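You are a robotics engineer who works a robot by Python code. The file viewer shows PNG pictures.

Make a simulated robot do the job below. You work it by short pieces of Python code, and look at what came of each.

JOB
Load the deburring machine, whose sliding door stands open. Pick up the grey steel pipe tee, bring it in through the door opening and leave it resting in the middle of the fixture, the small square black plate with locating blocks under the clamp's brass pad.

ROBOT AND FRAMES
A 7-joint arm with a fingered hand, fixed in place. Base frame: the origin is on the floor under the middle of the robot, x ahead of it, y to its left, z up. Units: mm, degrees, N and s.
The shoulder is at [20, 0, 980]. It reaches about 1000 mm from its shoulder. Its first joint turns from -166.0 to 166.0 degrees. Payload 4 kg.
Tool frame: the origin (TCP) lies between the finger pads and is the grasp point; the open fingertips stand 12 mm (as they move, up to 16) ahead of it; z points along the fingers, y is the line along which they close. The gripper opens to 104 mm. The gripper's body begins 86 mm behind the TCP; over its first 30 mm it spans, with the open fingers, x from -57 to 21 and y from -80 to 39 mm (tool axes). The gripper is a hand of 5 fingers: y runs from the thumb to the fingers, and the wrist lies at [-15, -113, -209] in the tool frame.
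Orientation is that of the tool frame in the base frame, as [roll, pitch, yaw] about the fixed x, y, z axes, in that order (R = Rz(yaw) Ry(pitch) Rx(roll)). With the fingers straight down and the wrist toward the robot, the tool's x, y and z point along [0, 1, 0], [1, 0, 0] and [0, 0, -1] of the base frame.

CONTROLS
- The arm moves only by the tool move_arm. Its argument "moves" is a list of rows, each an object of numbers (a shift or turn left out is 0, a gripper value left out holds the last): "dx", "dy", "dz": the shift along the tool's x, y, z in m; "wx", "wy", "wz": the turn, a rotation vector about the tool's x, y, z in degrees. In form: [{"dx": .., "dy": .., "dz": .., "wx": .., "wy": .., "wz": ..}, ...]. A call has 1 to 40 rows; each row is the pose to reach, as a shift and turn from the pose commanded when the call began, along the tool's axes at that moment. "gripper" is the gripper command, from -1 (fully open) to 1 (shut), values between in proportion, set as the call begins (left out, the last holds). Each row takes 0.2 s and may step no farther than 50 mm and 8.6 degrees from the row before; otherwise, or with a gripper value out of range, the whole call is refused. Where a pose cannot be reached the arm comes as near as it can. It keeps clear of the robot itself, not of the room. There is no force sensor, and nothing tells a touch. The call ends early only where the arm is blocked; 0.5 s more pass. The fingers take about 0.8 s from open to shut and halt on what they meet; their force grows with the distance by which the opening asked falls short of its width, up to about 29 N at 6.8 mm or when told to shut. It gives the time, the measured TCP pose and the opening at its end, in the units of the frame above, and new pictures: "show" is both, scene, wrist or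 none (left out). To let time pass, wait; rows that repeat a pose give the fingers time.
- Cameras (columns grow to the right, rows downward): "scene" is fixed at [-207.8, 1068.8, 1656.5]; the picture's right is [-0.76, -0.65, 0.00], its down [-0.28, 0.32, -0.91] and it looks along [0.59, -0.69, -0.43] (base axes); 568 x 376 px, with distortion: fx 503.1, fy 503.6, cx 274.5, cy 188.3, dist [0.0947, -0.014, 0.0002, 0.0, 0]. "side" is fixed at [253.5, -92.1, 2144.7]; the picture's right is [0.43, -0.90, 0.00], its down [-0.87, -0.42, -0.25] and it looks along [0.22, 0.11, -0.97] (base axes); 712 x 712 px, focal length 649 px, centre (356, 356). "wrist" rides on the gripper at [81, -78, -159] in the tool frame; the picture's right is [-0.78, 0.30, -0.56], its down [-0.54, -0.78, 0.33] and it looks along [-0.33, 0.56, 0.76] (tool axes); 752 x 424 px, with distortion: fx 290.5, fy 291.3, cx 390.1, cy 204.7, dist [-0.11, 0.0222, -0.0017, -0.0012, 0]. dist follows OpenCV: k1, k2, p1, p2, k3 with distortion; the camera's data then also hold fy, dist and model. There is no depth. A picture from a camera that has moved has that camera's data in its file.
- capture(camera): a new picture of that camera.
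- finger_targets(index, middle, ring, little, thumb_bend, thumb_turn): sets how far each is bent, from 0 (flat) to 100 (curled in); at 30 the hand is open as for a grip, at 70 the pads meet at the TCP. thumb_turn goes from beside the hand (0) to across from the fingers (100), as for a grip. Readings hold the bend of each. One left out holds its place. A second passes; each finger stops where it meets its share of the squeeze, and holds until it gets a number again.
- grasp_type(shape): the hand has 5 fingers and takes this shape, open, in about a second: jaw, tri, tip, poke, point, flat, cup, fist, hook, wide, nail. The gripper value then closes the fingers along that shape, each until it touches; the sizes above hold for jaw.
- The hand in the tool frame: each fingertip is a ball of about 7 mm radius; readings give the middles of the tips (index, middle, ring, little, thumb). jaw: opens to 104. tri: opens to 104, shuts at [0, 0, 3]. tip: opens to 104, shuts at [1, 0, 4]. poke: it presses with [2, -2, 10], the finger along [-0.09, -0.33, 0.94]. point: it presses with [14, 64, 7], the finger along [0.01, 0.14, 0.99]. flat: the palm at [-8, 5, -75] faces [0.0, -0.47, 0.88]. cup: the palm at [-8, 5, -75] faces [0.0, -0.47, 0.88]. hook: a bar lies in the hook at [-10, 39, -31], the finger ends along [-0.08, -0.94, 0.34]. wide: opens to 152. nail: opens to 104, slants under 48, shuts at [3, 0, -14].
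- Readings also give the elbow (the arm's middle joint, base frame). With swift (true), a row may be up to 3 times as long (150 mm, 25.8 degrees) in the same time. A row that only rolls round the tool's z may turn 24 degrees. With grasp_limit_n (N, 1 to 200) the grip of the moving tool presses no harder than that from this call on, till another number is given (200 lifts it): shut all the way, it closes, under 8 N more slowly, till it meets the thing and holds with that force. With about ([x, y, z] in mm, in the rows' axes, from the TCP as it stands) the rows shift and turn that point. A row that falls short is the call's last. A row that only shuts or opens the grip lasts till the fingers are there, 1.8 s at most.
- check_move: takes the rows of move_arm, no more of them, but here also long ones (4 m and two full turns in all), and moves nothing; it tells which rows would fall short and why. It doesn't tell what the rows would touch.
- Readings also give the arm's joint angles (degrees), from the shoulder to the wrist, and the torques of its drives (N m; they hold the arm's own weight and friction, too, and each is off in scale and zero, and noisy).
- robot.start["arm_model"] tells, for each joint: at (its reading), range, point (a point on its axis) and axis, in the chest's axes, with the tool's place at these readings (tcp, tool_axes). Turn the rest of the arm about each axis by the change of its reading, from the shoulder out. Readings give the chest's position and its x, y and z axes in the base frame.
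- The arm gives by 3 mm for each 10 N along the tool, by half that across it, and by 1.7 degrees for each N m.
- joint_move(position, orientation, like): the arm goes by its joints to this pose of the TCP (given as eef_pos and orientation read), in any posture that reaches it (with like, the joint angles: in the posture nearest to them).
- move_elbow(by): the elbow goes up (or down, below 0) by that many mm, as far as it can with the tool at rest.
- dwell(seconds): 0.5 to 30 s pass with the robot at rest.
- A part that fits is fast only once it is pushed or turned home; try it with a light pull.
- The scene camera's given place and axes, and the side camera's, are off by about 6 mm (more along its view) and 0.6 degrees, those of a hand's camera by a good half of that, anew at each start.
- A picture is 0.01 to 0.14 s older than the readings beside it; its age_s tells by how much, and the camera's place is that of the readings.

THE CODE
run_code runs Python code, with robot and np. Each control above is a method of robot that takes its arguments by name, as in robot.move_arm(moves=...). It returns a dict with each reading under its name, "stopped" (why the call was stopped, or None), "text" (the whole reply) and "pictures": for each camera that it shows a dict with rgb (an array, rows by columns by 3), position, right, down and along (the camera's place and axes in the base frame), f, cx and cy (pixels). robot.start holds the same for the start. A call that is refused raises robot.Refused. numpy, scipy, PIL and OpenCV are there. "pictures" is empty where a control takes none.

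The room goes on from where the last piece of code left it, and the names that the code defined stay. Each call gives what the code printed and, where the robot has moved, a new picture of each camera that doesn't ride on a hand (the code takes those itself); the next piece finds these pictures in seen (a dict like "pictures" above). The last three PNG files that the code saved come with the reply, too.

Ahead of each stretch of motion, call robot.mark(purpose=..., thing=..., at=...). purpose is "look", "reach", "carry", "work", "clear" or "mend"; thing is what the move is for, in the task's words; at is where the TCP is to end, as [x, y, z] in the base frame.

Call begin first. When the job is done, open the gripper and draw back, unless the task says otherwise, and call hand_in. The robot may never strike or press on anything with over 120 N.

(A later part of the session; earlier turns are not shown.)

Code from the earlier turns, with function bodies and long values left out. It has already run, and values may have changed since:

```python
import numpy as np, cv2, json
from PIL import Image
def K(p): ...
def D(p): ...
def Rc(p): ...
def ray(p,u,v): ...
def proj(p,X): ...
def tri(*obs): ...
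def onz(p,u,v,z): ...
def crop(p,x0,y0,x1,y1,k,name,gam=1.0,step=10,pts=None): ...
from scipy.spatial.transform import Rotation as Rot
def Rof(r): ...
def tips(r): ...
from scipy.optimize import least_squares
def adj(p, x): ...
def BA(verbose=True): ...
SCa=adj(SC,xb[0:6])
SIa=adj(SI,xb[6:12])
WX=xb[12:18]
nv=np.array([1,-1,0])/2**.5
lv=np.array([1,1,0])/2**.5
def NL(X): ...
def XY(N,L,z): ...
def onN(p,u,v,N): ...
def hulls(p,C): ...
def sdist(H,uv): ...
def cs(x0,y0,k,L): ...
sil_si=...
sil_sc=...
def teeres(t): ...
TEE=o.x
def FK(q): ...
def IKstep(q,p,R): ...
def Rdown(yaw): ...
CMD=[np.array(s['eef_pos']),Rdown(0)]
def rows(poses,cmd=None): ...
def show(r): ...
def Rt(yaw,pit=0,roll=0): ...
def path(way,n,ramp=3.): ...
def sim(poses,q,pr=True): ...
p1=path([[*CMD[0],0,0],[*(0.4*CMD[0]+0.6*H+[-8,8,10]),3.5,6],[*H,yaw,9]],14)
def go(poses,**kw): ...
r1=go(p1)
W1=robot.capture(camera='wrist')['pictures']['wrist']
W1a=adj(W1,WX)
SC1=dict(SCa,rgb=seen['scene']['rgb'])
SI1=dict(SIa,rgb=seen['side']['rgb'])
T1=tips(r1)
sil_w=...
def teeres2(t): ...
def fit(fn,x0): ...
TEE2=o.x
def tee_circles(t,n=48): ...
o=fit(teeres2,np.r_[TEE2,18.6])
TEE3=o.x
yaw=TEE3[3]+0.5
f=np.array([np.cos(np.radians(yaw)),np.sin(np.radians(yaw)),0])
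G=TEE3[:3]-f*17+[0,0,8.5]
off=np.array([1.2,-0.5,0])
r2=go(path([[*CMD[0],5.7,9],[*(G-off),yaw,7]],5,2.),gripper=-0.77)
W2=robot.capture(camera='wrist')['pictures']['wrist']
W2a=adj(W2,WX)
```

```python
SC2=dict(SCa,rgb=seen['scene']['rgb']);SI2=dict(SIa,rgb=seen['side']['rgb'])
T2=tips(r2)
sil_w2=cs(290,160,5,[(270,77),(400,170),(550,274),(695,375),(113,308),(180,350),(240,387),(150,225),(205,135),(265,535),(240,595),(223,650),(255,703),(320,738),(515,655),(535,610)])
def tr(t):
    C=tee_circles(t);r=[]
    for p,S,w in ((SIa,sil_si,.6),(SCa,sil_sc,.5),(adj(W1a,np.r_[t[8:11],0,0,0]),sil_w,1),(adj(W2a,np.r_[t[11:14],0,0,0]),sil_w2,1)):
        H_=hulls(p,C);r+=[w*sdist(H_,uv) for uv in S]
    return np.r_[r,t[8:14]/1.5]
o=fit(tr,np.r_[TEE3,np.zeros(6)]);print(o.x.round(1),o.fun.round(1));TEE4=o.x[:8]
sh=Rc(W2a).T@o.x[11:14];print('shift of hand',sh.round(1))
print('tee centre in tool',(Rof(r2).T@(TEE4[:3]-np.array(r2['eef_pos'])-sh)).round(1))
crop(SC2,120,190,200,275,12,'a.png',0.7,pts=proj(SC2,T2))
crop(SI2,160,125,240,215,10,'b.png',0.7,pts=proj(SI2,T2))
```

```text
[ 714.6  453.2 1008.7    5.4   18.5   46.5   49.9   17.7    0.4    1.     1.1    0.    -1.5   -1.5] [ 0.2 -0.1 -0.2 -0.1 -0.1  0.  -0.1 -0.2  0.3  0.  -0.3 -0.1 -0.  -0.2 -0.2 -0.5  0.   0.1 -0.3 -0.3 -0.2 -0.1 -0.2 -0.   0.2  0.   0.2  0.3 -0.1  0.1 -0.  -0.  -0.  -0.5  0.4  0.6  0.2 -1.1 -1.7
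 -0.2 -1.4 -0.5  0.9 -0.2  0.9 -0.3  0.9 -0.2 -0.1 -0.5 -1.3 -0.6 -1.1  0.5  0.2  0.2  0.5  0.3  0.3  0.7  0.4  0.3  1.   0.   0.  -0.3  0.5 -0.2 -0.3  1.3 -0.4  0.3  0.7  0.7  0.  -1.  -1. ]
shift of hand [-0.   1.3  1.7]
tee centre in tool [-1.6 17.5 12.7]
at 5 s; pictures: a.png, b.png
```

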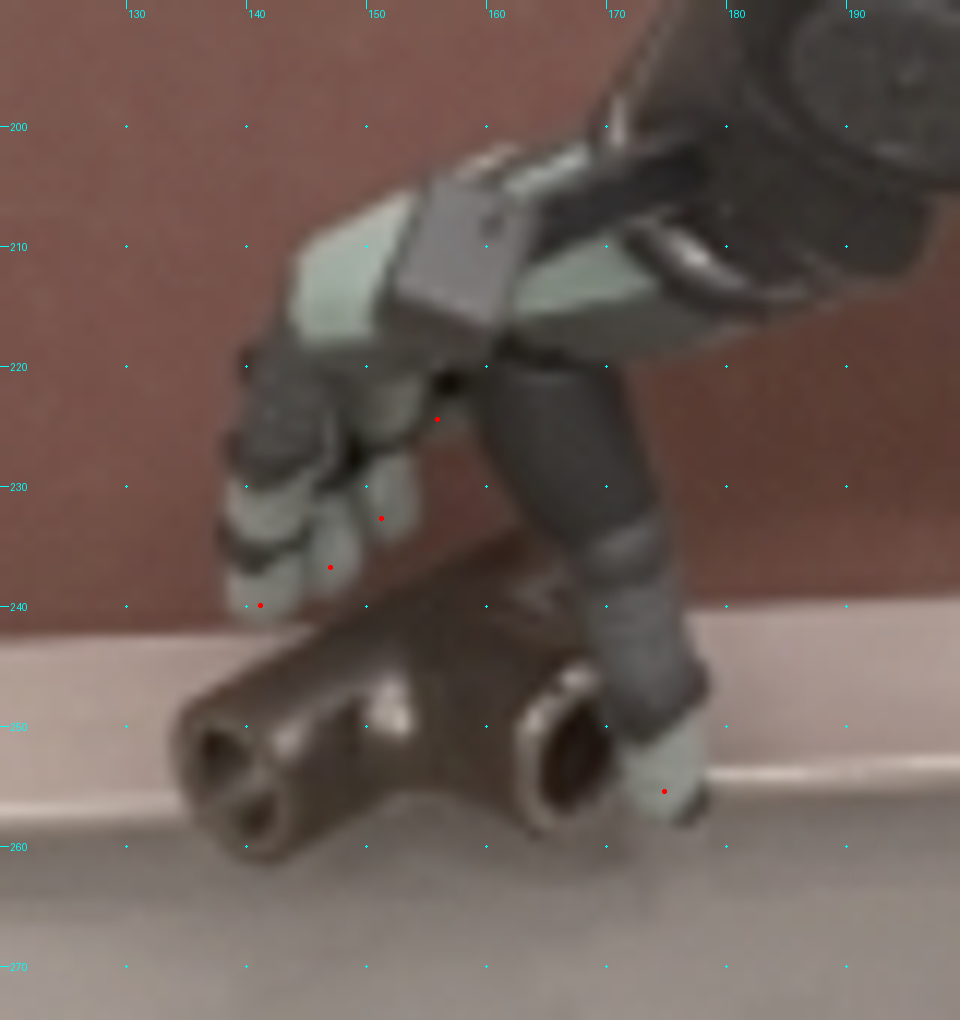

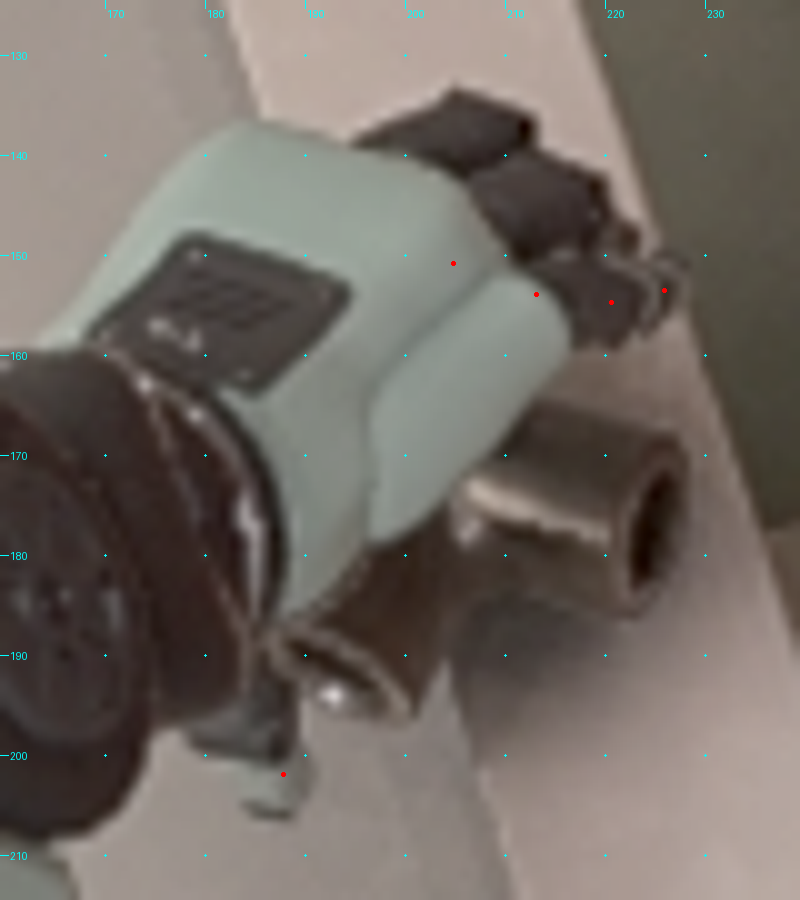

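```python
G2=CMD[0]+CMD[1]@np.array([-0.8,0.5,2.5])
r3=go([(G2,CMD[1])])
r3=go([(G2,CMD[1])],gripper=0.04)
W3=robot.capture(camera='wrist')['pictures']['wrist'];W3a=adj(W3,WX)
crop(W3a,290,160,510,390,5,'a.png',0.8,step=20,pts=proj(W3a,np.vstack(tee_circles(TEE4)+[tips(r3)])))
print(tips(r3))
sc=robot.capture(camera='scene')['pictures']['scene']
crop(dict(SCa,rgb=sc['rgb']),120,190,200,275,12,'b.png',0.7,pts=proj(SCa,np.vstack(tee_circles(TEE,24)+[tips(r3)])))
```

```text
{'stopped': None, 'time_s': 5.1, 'eef_pos': [697.0, 451.6, 1016.3], 'orientation': [172.9, -0.2, 96.1], 'opening': 91.5, 'bend': [35.0, 35.0, 35.0, 34.0, 35.0, 98.0], 'fingertips': [[6.3, 53.5, 4.7], [-11.7, 52.6, 4.1], [-27.5, 54.4, 0.5], [-43.1, 53.9, -16.9], [-0.6, -53.7, 2.9]], 'joint angles': [-47.4, 55.6, -30.5, 36.1, 4.2, 52.5, 30.6], 'joint torques': [-1.02, -26.21, -2.2, -7.94, -0.28, -0.94, 0.11], 'elbow': [232.1, 230.2, 1195.0]} elbow NL [   1.3  326.9 1195. ]
err [-0.8 -0.6  1.7] [ 0.21 -0.08 -0.13]
{'stopped': None, 'time_s': 6.5, 'eef_pos': [697.6, 450.6, 1013.5], 'orientation': [172.9, -0.1, 96.1], 'opening': 30.7, 'bend': [63.0, 61.0, 52.0, 57.0, 85.0, 100.0], 'fingertips': [[5.1, 17.4, 2.5], [-11.1, 20.0, 2.5], [-26.4, 31.1, 0.3], [-41.9, 26.1, -12.1], [1.7, -4.2, -3.0]], 'joint angles': [-47.5, 55.6, -30.6, 36.4, 4.1, 52.2, 30.7], 'joint torques': [-1.03, -28.1, -2.66, -9.47, -0.34, -0.96, 0.13], 'elbow': [232.1, 230.2, 1195.0]} elbow NL [   1.3  326.9 1195. ]
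err [-0.2 -1.6 -1.1] [ 0.11 -0.09 -0.13]
[[ 714.53405833  457.5393414  1013.17873753]
 [ 718.82104784  441.70470153 1013.47182656]
 [ 731.12967902  427.62677526 1017.00022428]
 [ 726.32139033  411.50416593 1028.66006253]
 [ 692.90690643  451.80381647 1015.96083293]]
at 7 s; pictures: scene, side, a.png, b.png
```

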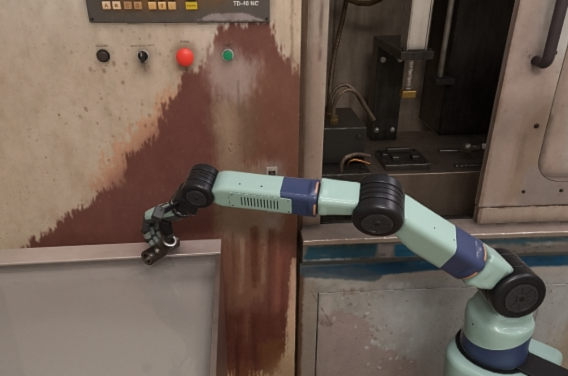

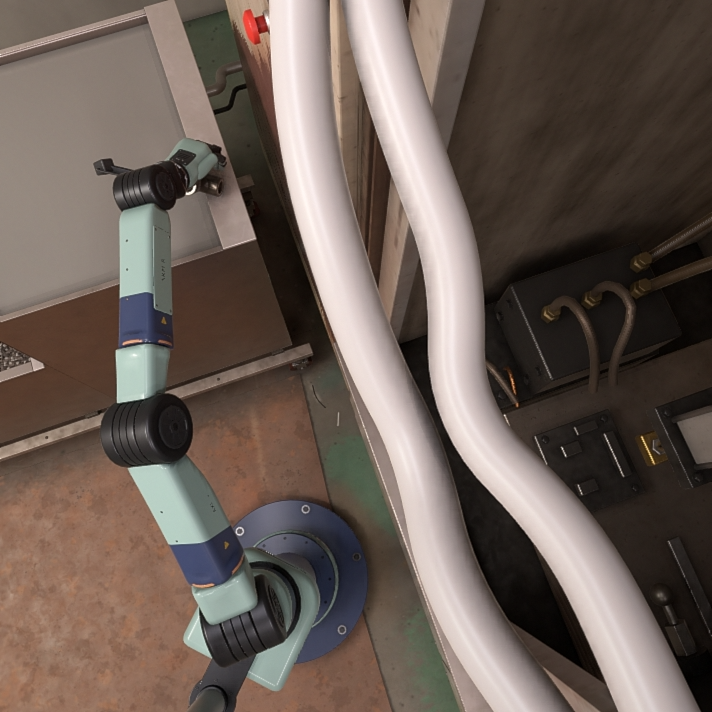

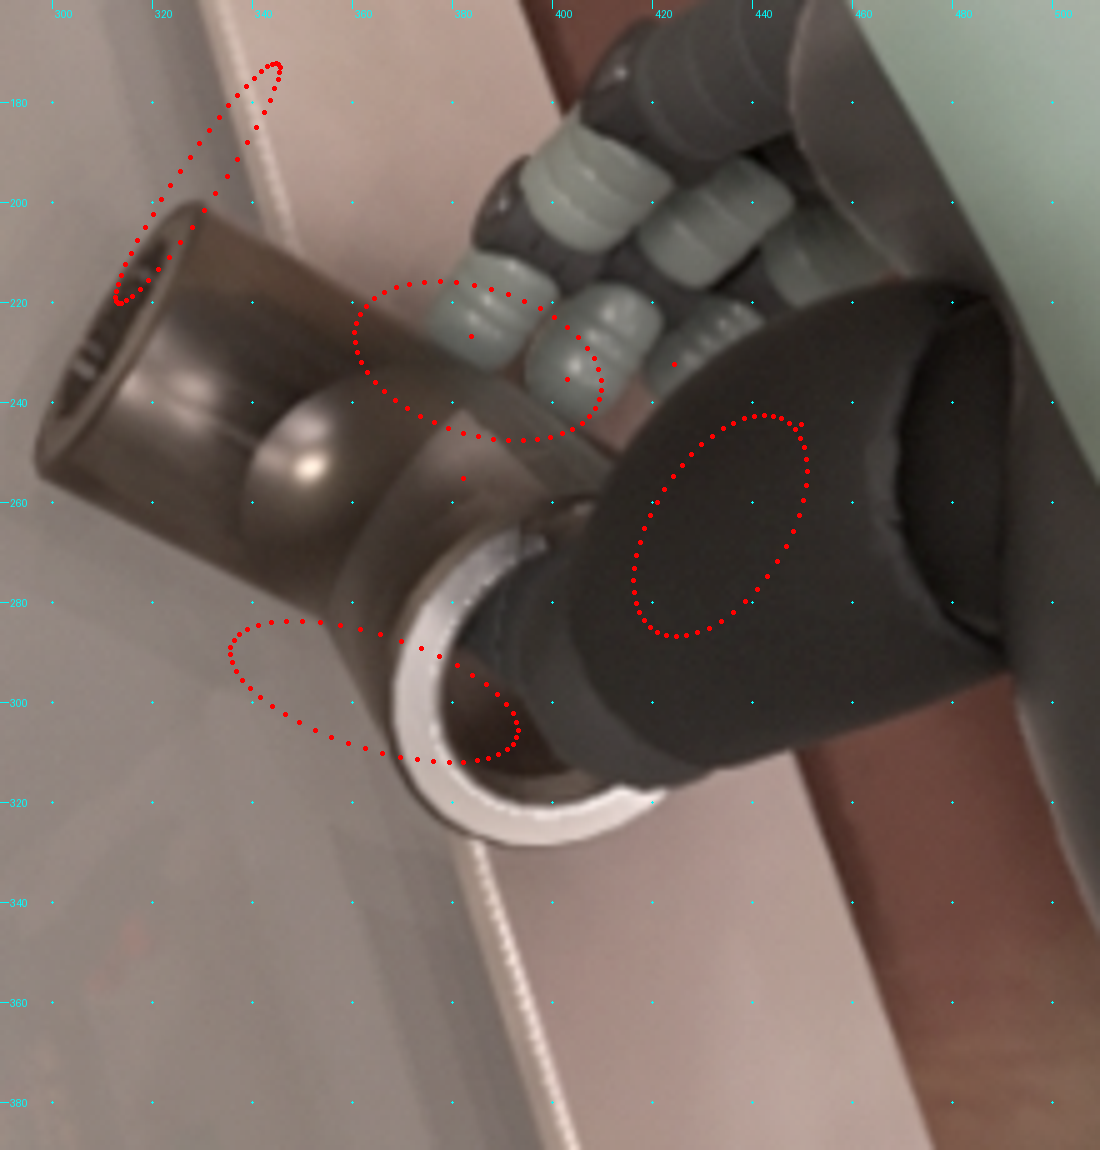

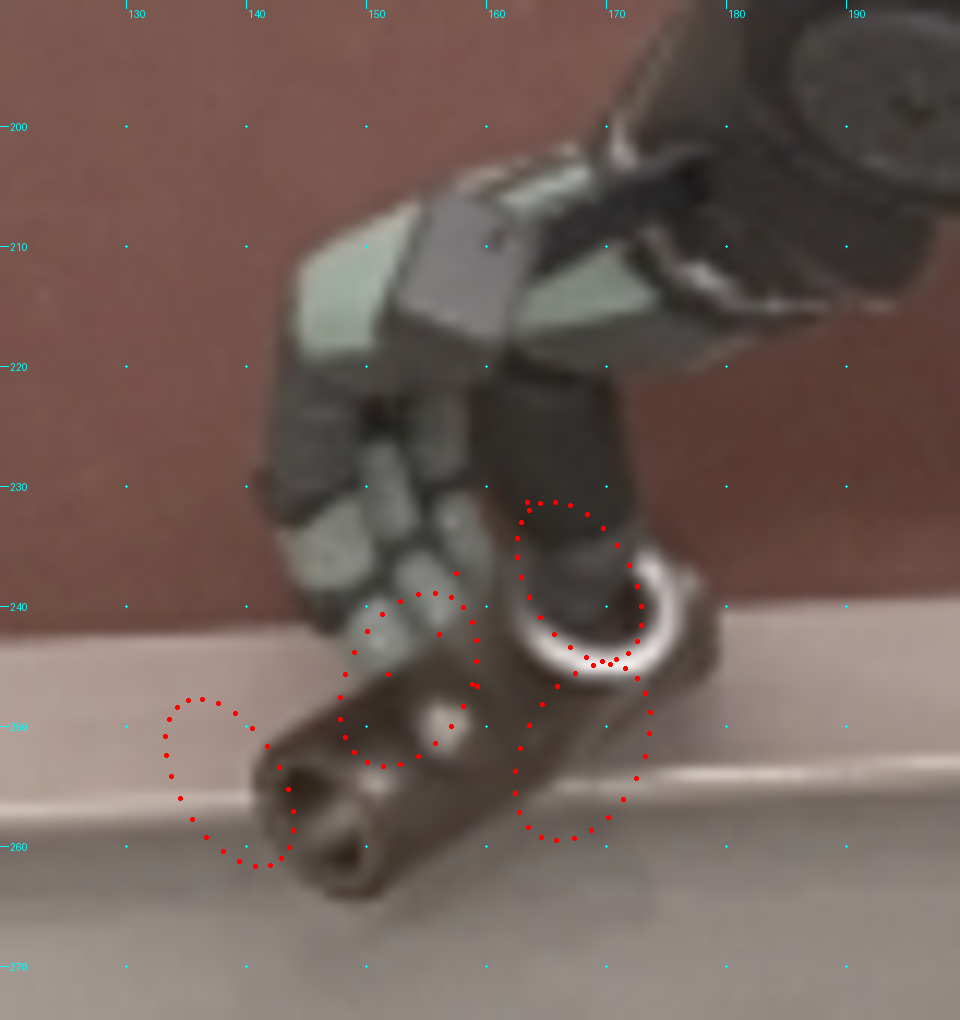

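```python
SC3=dict(SCa,rgb=sc['rgb']);SI3=dict(SIa,rgb=seen['side']['rgb'])
DIM=dict(R=18.4,Lh=46.6,B=49.8,Rb=17.8)
def teeR(yaw,up,roll):
    # columns: f (away from branch), l (run), u ; up = branch raised
    return Rot.from_euler('z',yaw,degrees=True).as_matrix()@Rot.from_euler('x',roll,degrees=True).as_matrix()@Rot.from_euler('y',up,degrees=True).as_matrix()
def circ(c,Rm,n=48):
    f,l,u=Rm.T;th=np.linspace(0,2*np.pi,n,endpoint=False)[:,None]
    cr=DIM['R']*(np.cos(th)*f+np.sin(th)*u);cb=DIM['Rb']*(np.cos(th)*l+np.sin(th)*u)
    return [c+DIM['Lh']*l+cr,c-DIM['Lh']*l+cr,c+cb,c-DIM['B']*f+cb]
def c6(t,n=48): return circ(np.array(t[:3]),teeR(*t[3:6]),n)
sil_w3=cs(290,160,5,[(197,201),(290,255),(400,322),(36,468),(120,517),(250,580),(60,378),(130,262),(345,660),(380,745),(420,805),(480,838),(560,845),(640,815)])
sil_sc3=cs(120,190,12,[(253,780),(275,735),(330,705),(285,865),(355,900),(450,848),(560,775),(715,665),(718,615),(700,572)])
face_w3=cs(290,160,5,[(394,700),(410,620),(470,540),(420,795),(520,845),(620,825)])
def r3f(t):
    C=c6(t);r=[]
    for p,S,w in ((W3a,sil_w3,1),(SCa,sil_sc3,.7)):
        H_=hulls(p,C);r+=[w*sdist(H_,uv) for uv in S]
    h=cv2.convexHull(proj(W3a,C[3]).astype(np.float32));r+=[sdist([h],uv) for uv in face_w3]
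    return np.array(r)
o=fit(r3f,np.array([693,452,1008,6,55,0.]));T6=o.x;print(T6.round(1),NL(T6[:3]),o.fun.round(1))
Rm=teeR(*T6[3:]);print('tips in tee frame (f,l,u)');print(((tips(r3)-T6[:3])@Rm).round(1))
print('tee in tool',(Rof(r3).T@(T6[:3]-r3['eef_pos'])).round(1),(Rof(r3).T@Rm).round(2))
com=T6[:3]-8*Rm[:,0];print('com',NL(com),'ends',NL(T6[:3]+46.6*Rm[:,1]),NL(T6[:3]-46.6*Rm[:,1]))
crop(W3a,280,160,500,350,6,'a.png',0.7,step=20,pts=proj(W3a,np.vstack(c6(T6))))
crop(SC3,120,190,200,275,12,'b.png',0.7,pts=proj(SCa,np.vstack(c6(T6,24))))
crop(SI3,160,125,240,215,10,'c.png',0.7,pts=proj(SIa,np.vstack(c6(T6,24))))
```

```text
[ 689.6  451.7 1010.2    6.6   50.6   -0.3] [ 168.2  807.  1010.2] [ 0.7  0.  -0.2  0.6 -0.3  0.5  0.1 -0.1 -0.2 -1.6 -1.   0.2  0.1 -0.2  0.2 -0.2 -0.1  0.2  0.4  0.1  0.2  0.2 -0.2 -0.5  1.4  0.5 -0.7  0.4  0.5  0.1]
tips in tee frame (f,l,u)
[[ 13.9   2.9  21.6]
 [ 15.3 -13.4  23.6]
 [ 19.3 -28.8  33.9]
 [  6.2 -44.3  36.2]
 [ -2.3  -0.4   6.2]]
tee in tool [ 2.  -8.2  2.3] [[ 0.    1.    0.01]
 [ 0.53 -0.01  0.84]
 [ 0.85  0.01 -0.53]]
com [ 165.   803.1 1016.4] ends [ 131.6  835.9 1009.9] [ 204.7  778.1 1010.5]
at 7 s; pictures: a.png, b.png, c.png
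```

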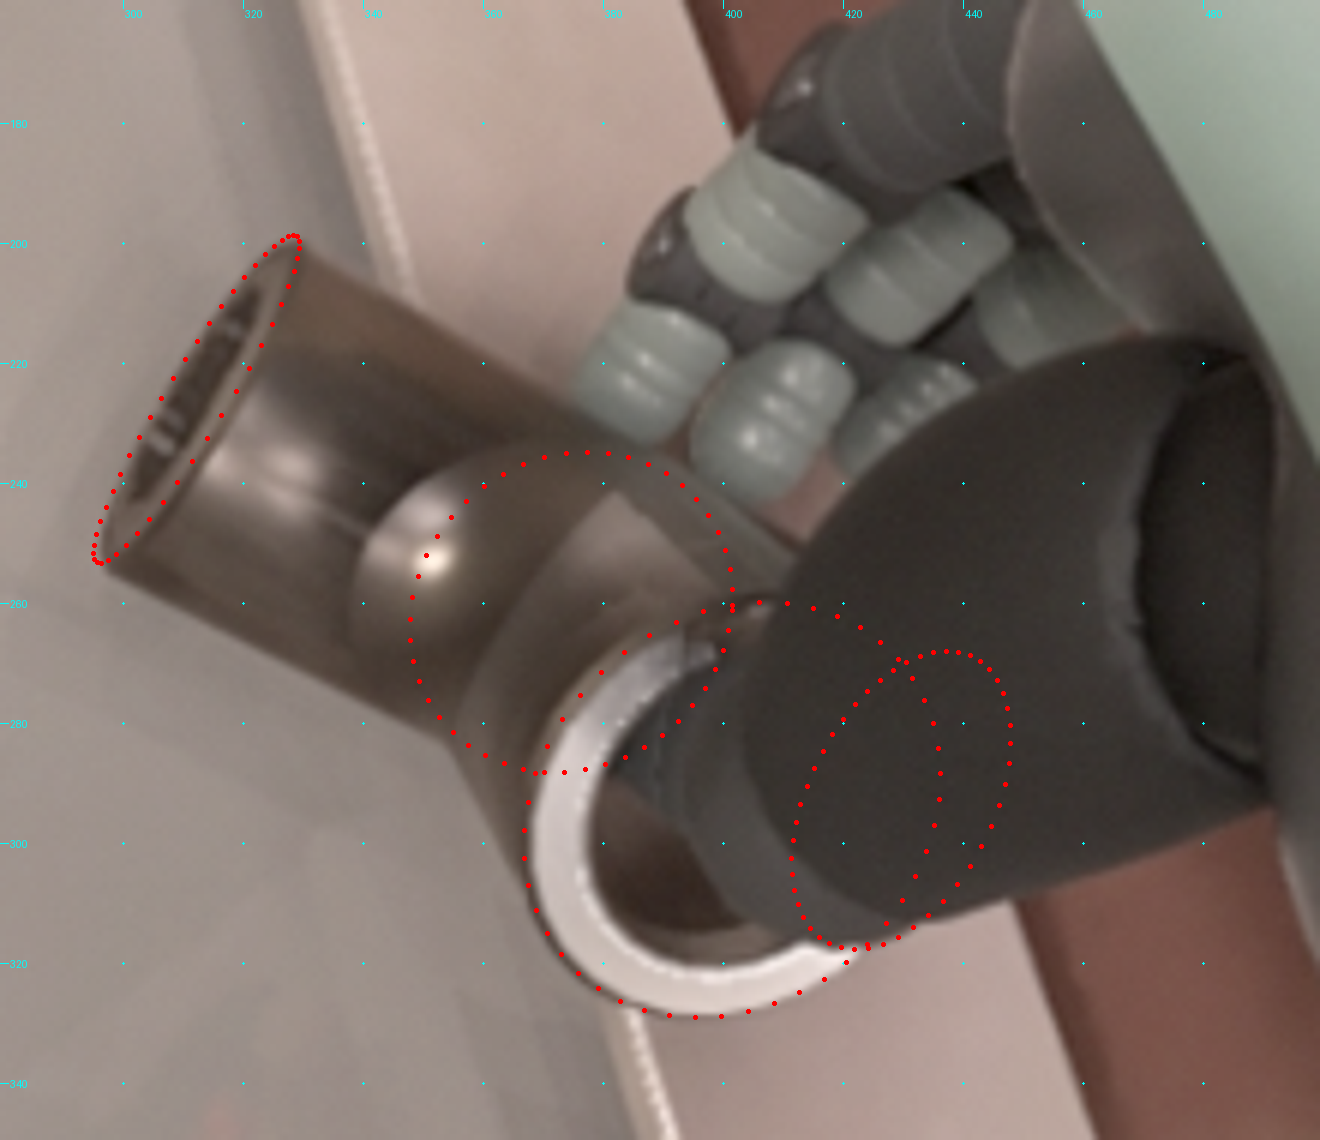

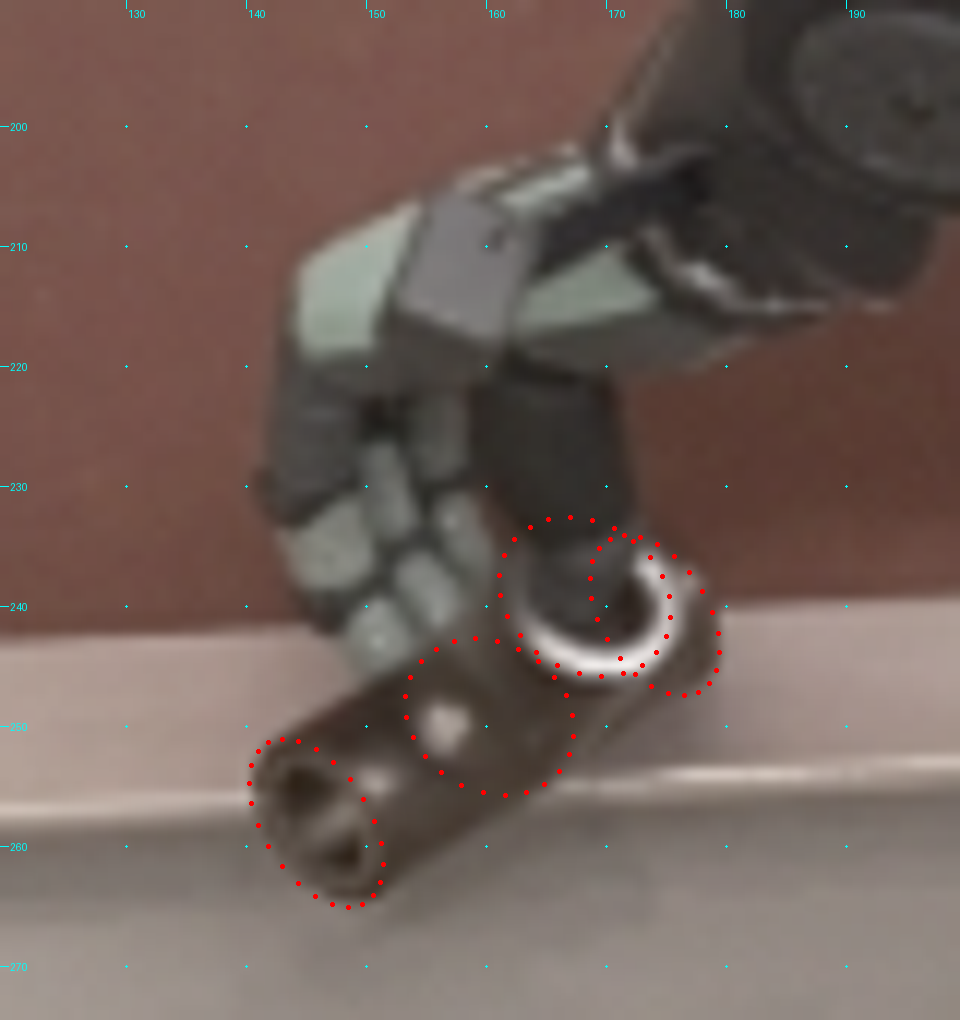

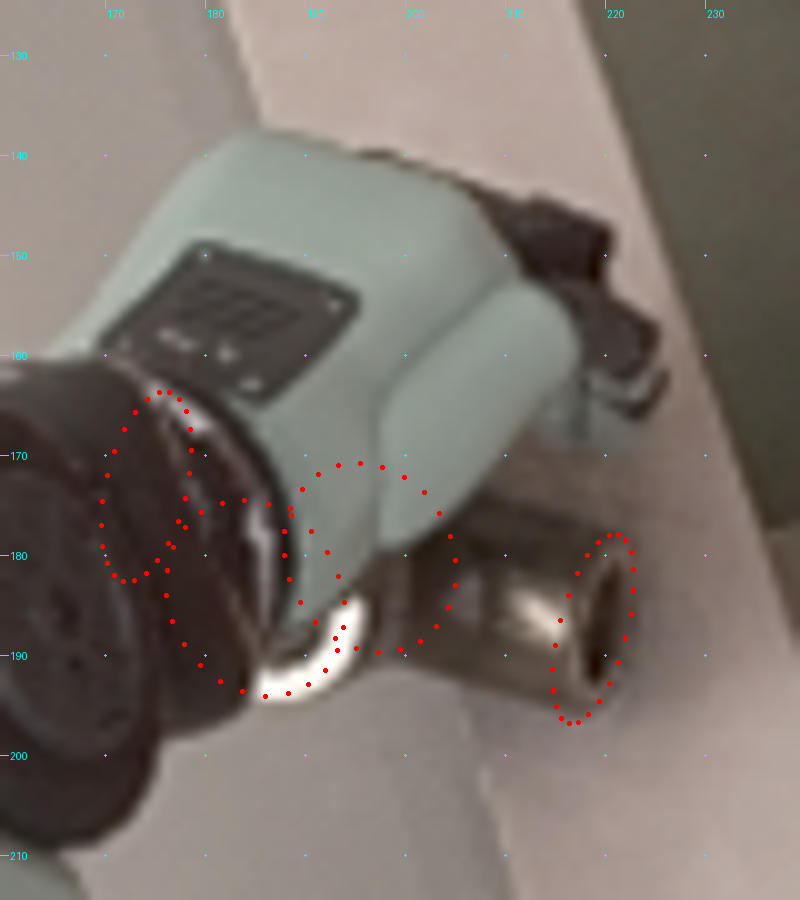

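```python
def inhand(r,t): return Rof(r).T@(np.array(t[:3])-r['eef_pos']),Rof(r).T@teeR(*t[3:6])
ct,Rtt=inhand(r3,T6)
def tpath(way,n,ramp=3.):
    # way: tee centre x,y,z + tool yaw,pitch(,roll)
    return [(p-R@ct,R) for p,R in path(way,n,ramp)]
c0=CMD[0]+CMD[1]@ct
pp=tpath([[*c0,yaw,7],[*(c0+18*nv-2*lv+[0,0,4]),yaw,13],[*(c0+37*nv-8*lv+[0,0,12]),yaw,21]],7,2.)
print(robot.check_move(moves=rows(pp))['text'])
robot.mark(purpose='mend',thing='grey steel pipe tee, rolled in the grip: bring it safely over the ledge',at=[round(float(v)) for v in pp[-1][0]])
r4=go(pp)
W4=robot.capture(camera='wrist')['pictures']['wrist'];W4a=adj(W4,WX)
def teenow(r): return circ(np.array(r['eef_pos'])+Rof(r)@ct,Rof(r)@Rtt)
crop(W4a,280,160,500,350,6,'a.png',0.7,step=20,pts=proj(W4a,np.vstack(teenow(r4))))
sc=robot.capture(camera='scene')['pictures']['scene']
crop(dict(SCa,rgb=sc['rgb']),125,180,225,275,10,'b.png',0.7,pts=proj(SCa,np.vstack(teenow(r4))[::2]))
```

```text
every row is in reach
fingertips at the last pose, as now bent (base frame): [[734.0, 426.0, 1033.0], [738.0, 410.0, 1033.0], [749.0, 396.0, 1039.0], [742.0, 380.0, 1049.0], [712.0, 421.0, 1029.0]]
{'stopped': None, 'time_s': 8.5, 'eef_pos': [716.1, 419.4, 1027.4], 'orientation': [158.9, -0.2, 96.1], 'opening': 53.6, 'bend': [51.0, 51.0, 51.0, 51.0, 48.0, 100.0], 'fingertips': [[6.0, 31.6, 4.2], [-10.9, 32.1, 3.4], [-27.0, 31.9, -0.3], [-42.9, 35.3, -12.8], [0.3, -37.4, 2.9]], 'joint angles': [-54.4, 50.5, -40.1, 53.9, 1.0, 30.4, 34.8], 'joint torques': [0.54, -24.59, -4.31, -7.45, -0.47, -1.12, -0.01], 'elbow': [191.9, 239.8, 1223.0]} elbow NL [ -33.9  305.3 1223. ]
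err [-1.2 -0.9 -1. ] [ 0.21 -0.08 -0.13]
at 9 s; pictures: scene, side, a.png, b.png
```

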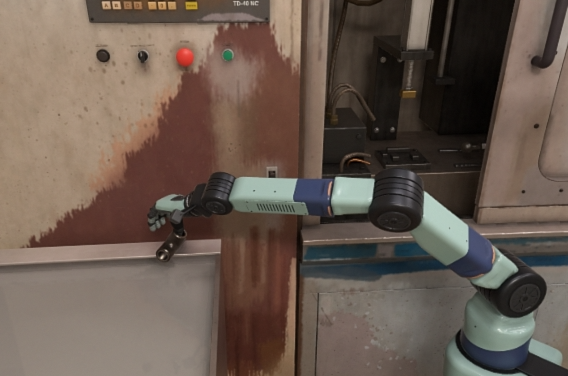

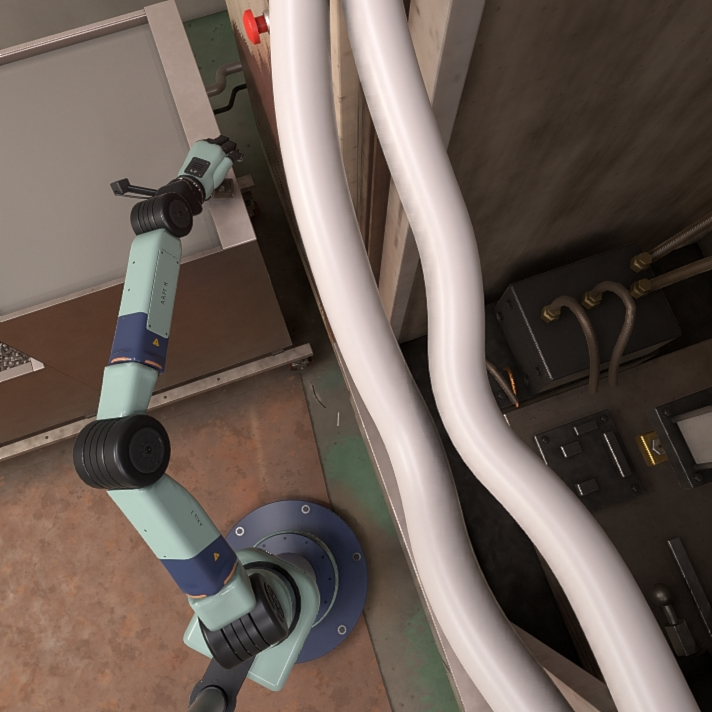

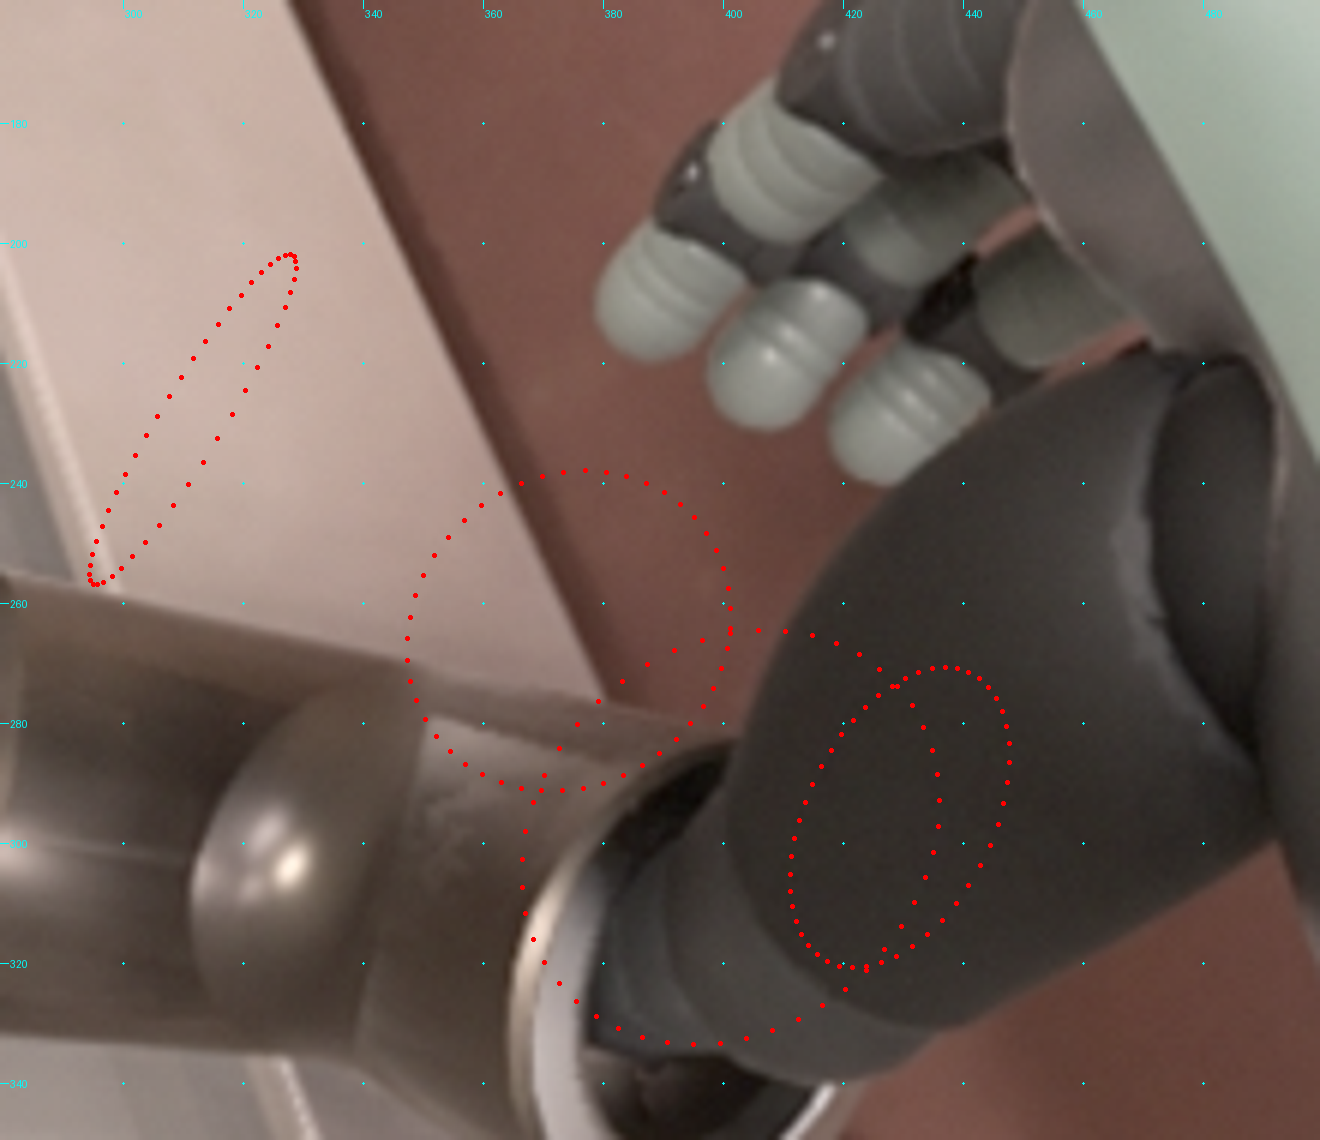

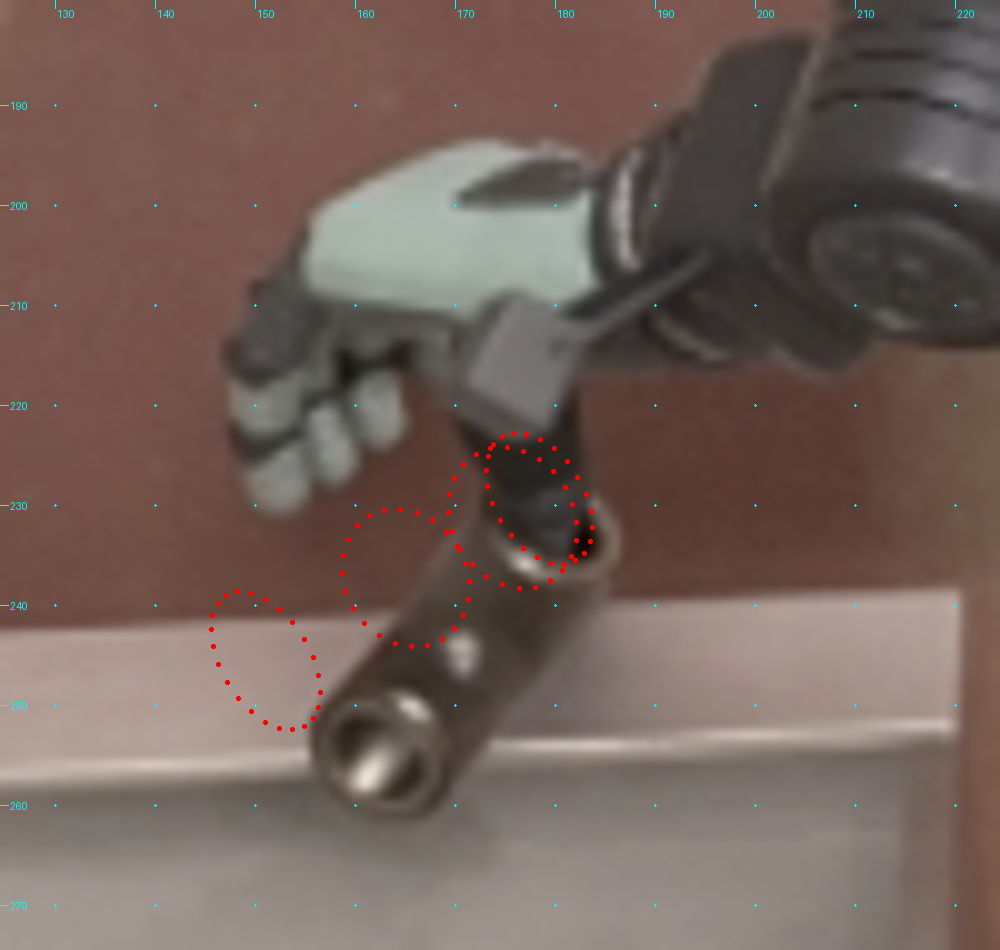

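```python
SC4=dict(SCa,rgb=sc['rgb']);SI4=dict(SIa,rgb=seen['side']['rgb'])
crop(W4a,240,200,480,400,6,'a.png',0.7,step=20,pts=proj(W4a,tips(r4)))
crop(SI4,180,130,260,220,10,'b.png',0.7)
print(tips(r4),NL(tips(r4)))
```

```text
[[ 746.28301807  428.63358338 1034.87839277]
 [ 748.25668231  411.84512515 1035.74575634]
 [ 748.45879653  395.66328005 1039.06946498]
 [ 748.83276542  379.66756754 1051.89979345]
 [ 682.4053037   416.1575455  1011.23169983]] [[ 224.6  830.8 1034.9]
 [ 237.9  820.3 1035.7]
 [ 249.5  809.  1039.1]
 [ 261.   798.  1051.9]
 [ 188.3  776.8 1011.2]]
at 9 s; pictures: a.png, b.png
```

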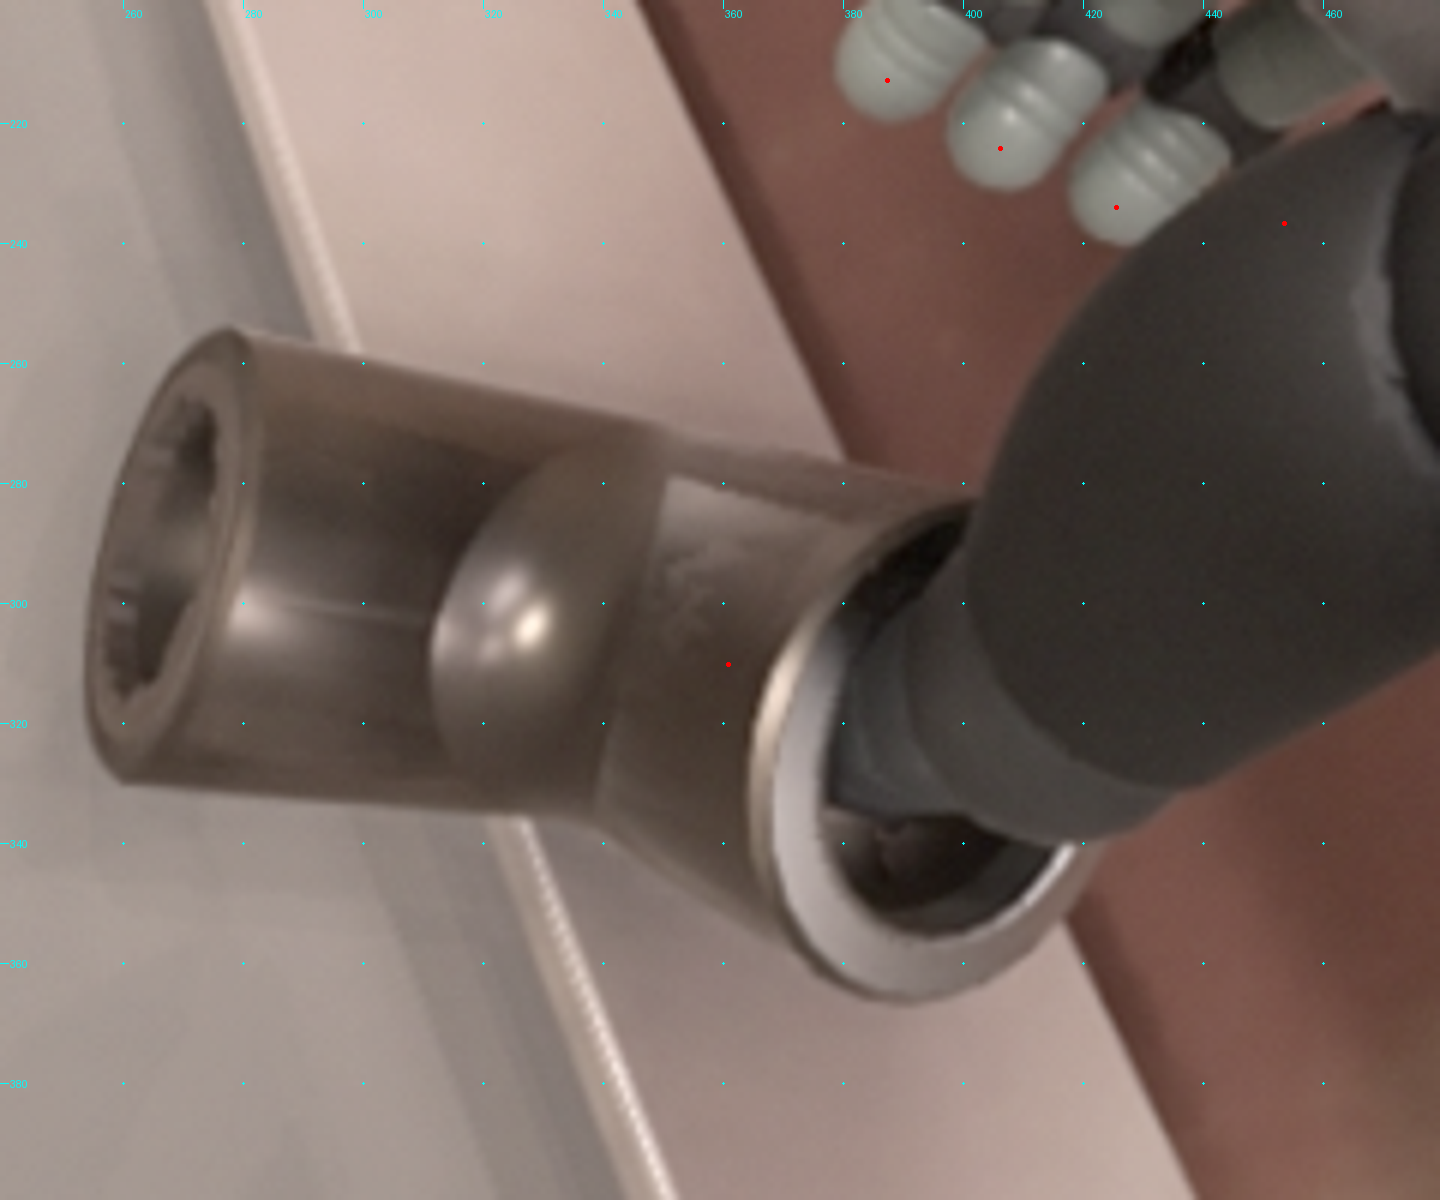

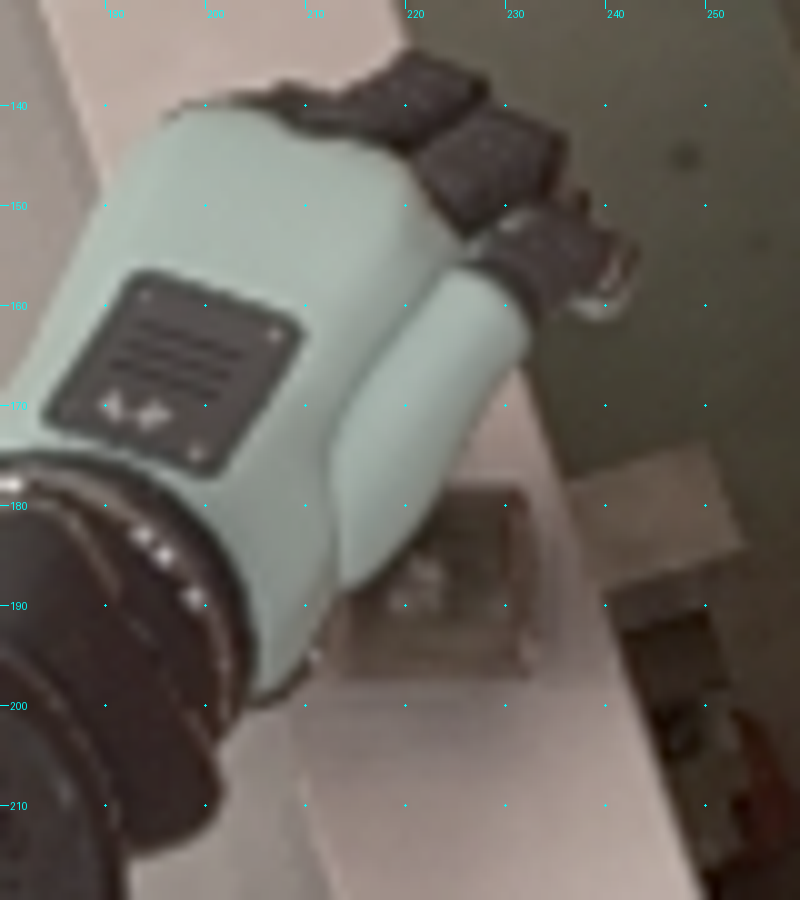

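```python
sil_w4=cs(240,200,6,[(230,329),(360,353),(520,393),(830,458),(940,482),(165,385),(115,490),(86,650),(95,740),(125,783),(300,797),(500,815),(700,905),(775,957),(830,990),(910,1004),(1000,978),(1065,915)])
face_w4=cs(240,200,6,[(765,790),(785,690),(840,590),(790,925),(910,1002),(1000,976)])
end_w4=cs(240,200,6,[(255,400),(248,520),(215,655),(165,750),(165,385),(115,490),(86,650)])
sil_sc4=cs(125,180,10,[(310,740),(320,710),(330,785),(395,820),(440,800),(490,742),(560,660),(380,638),(430,575),(618,545),(605,505)])
sil_si4=cs(180,130,10,[(450,484),(510,485),(530,500),(536,580),(533,665),(500,678),(400,678)])
def r4f(t):
    C=c6(t);r=[]
    for p,S,w in ((W4a,sil_w4,1),(SCa,sil_sc4,.8),(SIa,sil_si4,.8)):
        H_=hulls(p,C);r+=[w*sdist(H_,uv) for uv in S]
    for i,S in ((3,face_w4),(0,end_w4)):
        h=cv2.convexHull(proj(W4a,C[i]).astype(np.float32));r+=[sdist([h],uv) for uv in S]
    return np.array(r)
o=fit(r4f,np.array([682,418,1008,25,75,0.]));T7=o.x;print(T7.round(1),NL(T7[:3]),o.fun.round(1))
Rm=teeR(*T7[3:]);print('tips in tee frame (f,l,u)');print(((tips(r4)-T7[:3])@Rm).round(1))
print('tee in tool',(Rof(r4).T@(T7[:3]-r4['eef_pos'])).round(1),(Rof(r4).T@Rm).round(2))
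com=T7[:3]-8*Rm[:,0];print('com',NL(com),'ends',NL(T7[:3]+46.6*Rm[:,1]),NL(T7[:3]-46.6*Rm[:,1]),'mouth',NL(T7[:3]-49.8*Rm[:,0]))
crop(W4a,240,200,480,400,6,'a.png',0.7,step=20,pts=proj(W4a,np.vstack(c6(T7))))
crop(SC4,125,180,225,275,10,'b.png',0.7,pts=proj(SCa,np.vstack(c6(T7,24))))
```

```text
[ 682.3  426.2 1010.1   24.7   54.7   -0.7] [ 181.1  783.8 1010.1] [-0.7 -1.3 -0.3 -0.3 -0.2  0.3 -0.7 -0.4  0.4 -0.3 -0.8 -1.6 -1.5 -1.7 -1.2  0.5 -0.2  0.1  0.6  0.1  1.2  1.   0.3  0.3  0.3 -0.3 -0.4  0.1 -0.7 -0.9 -0.9 -1.3 -0.7 -0.6  1.2  1.1  0.4 -0.5 -1.7
  0.8  0.8  0.1 -0.7 -0.8 -1.  -0.3  0.3 -0.7 -0.4]
tips in tee frame (f,l,u)
[[ 14.2 -24.8  62.4]
 [ 10.6 -40.9  58.6]
 [  4.3 -55.7  55. ]
 [ -9.7 -70.5  57.2]
 [ -3.2  -9.2  -2.7]]
tee in tool [ 10.3 -36.9   4.3] [[ 0.17  0.95  0.27]
 [ 0.22 -0.3   0.93]
 [ 0.96 -0.1  -0.26]]
com [ 179.4  779.5 1016.6] ends [ 137.4  800.  1009.6] [ 224.8  767.6 1010.6] mouth [ 170.7  757.  1050.8]
at 9 s; pictures: a.png, b.png
```

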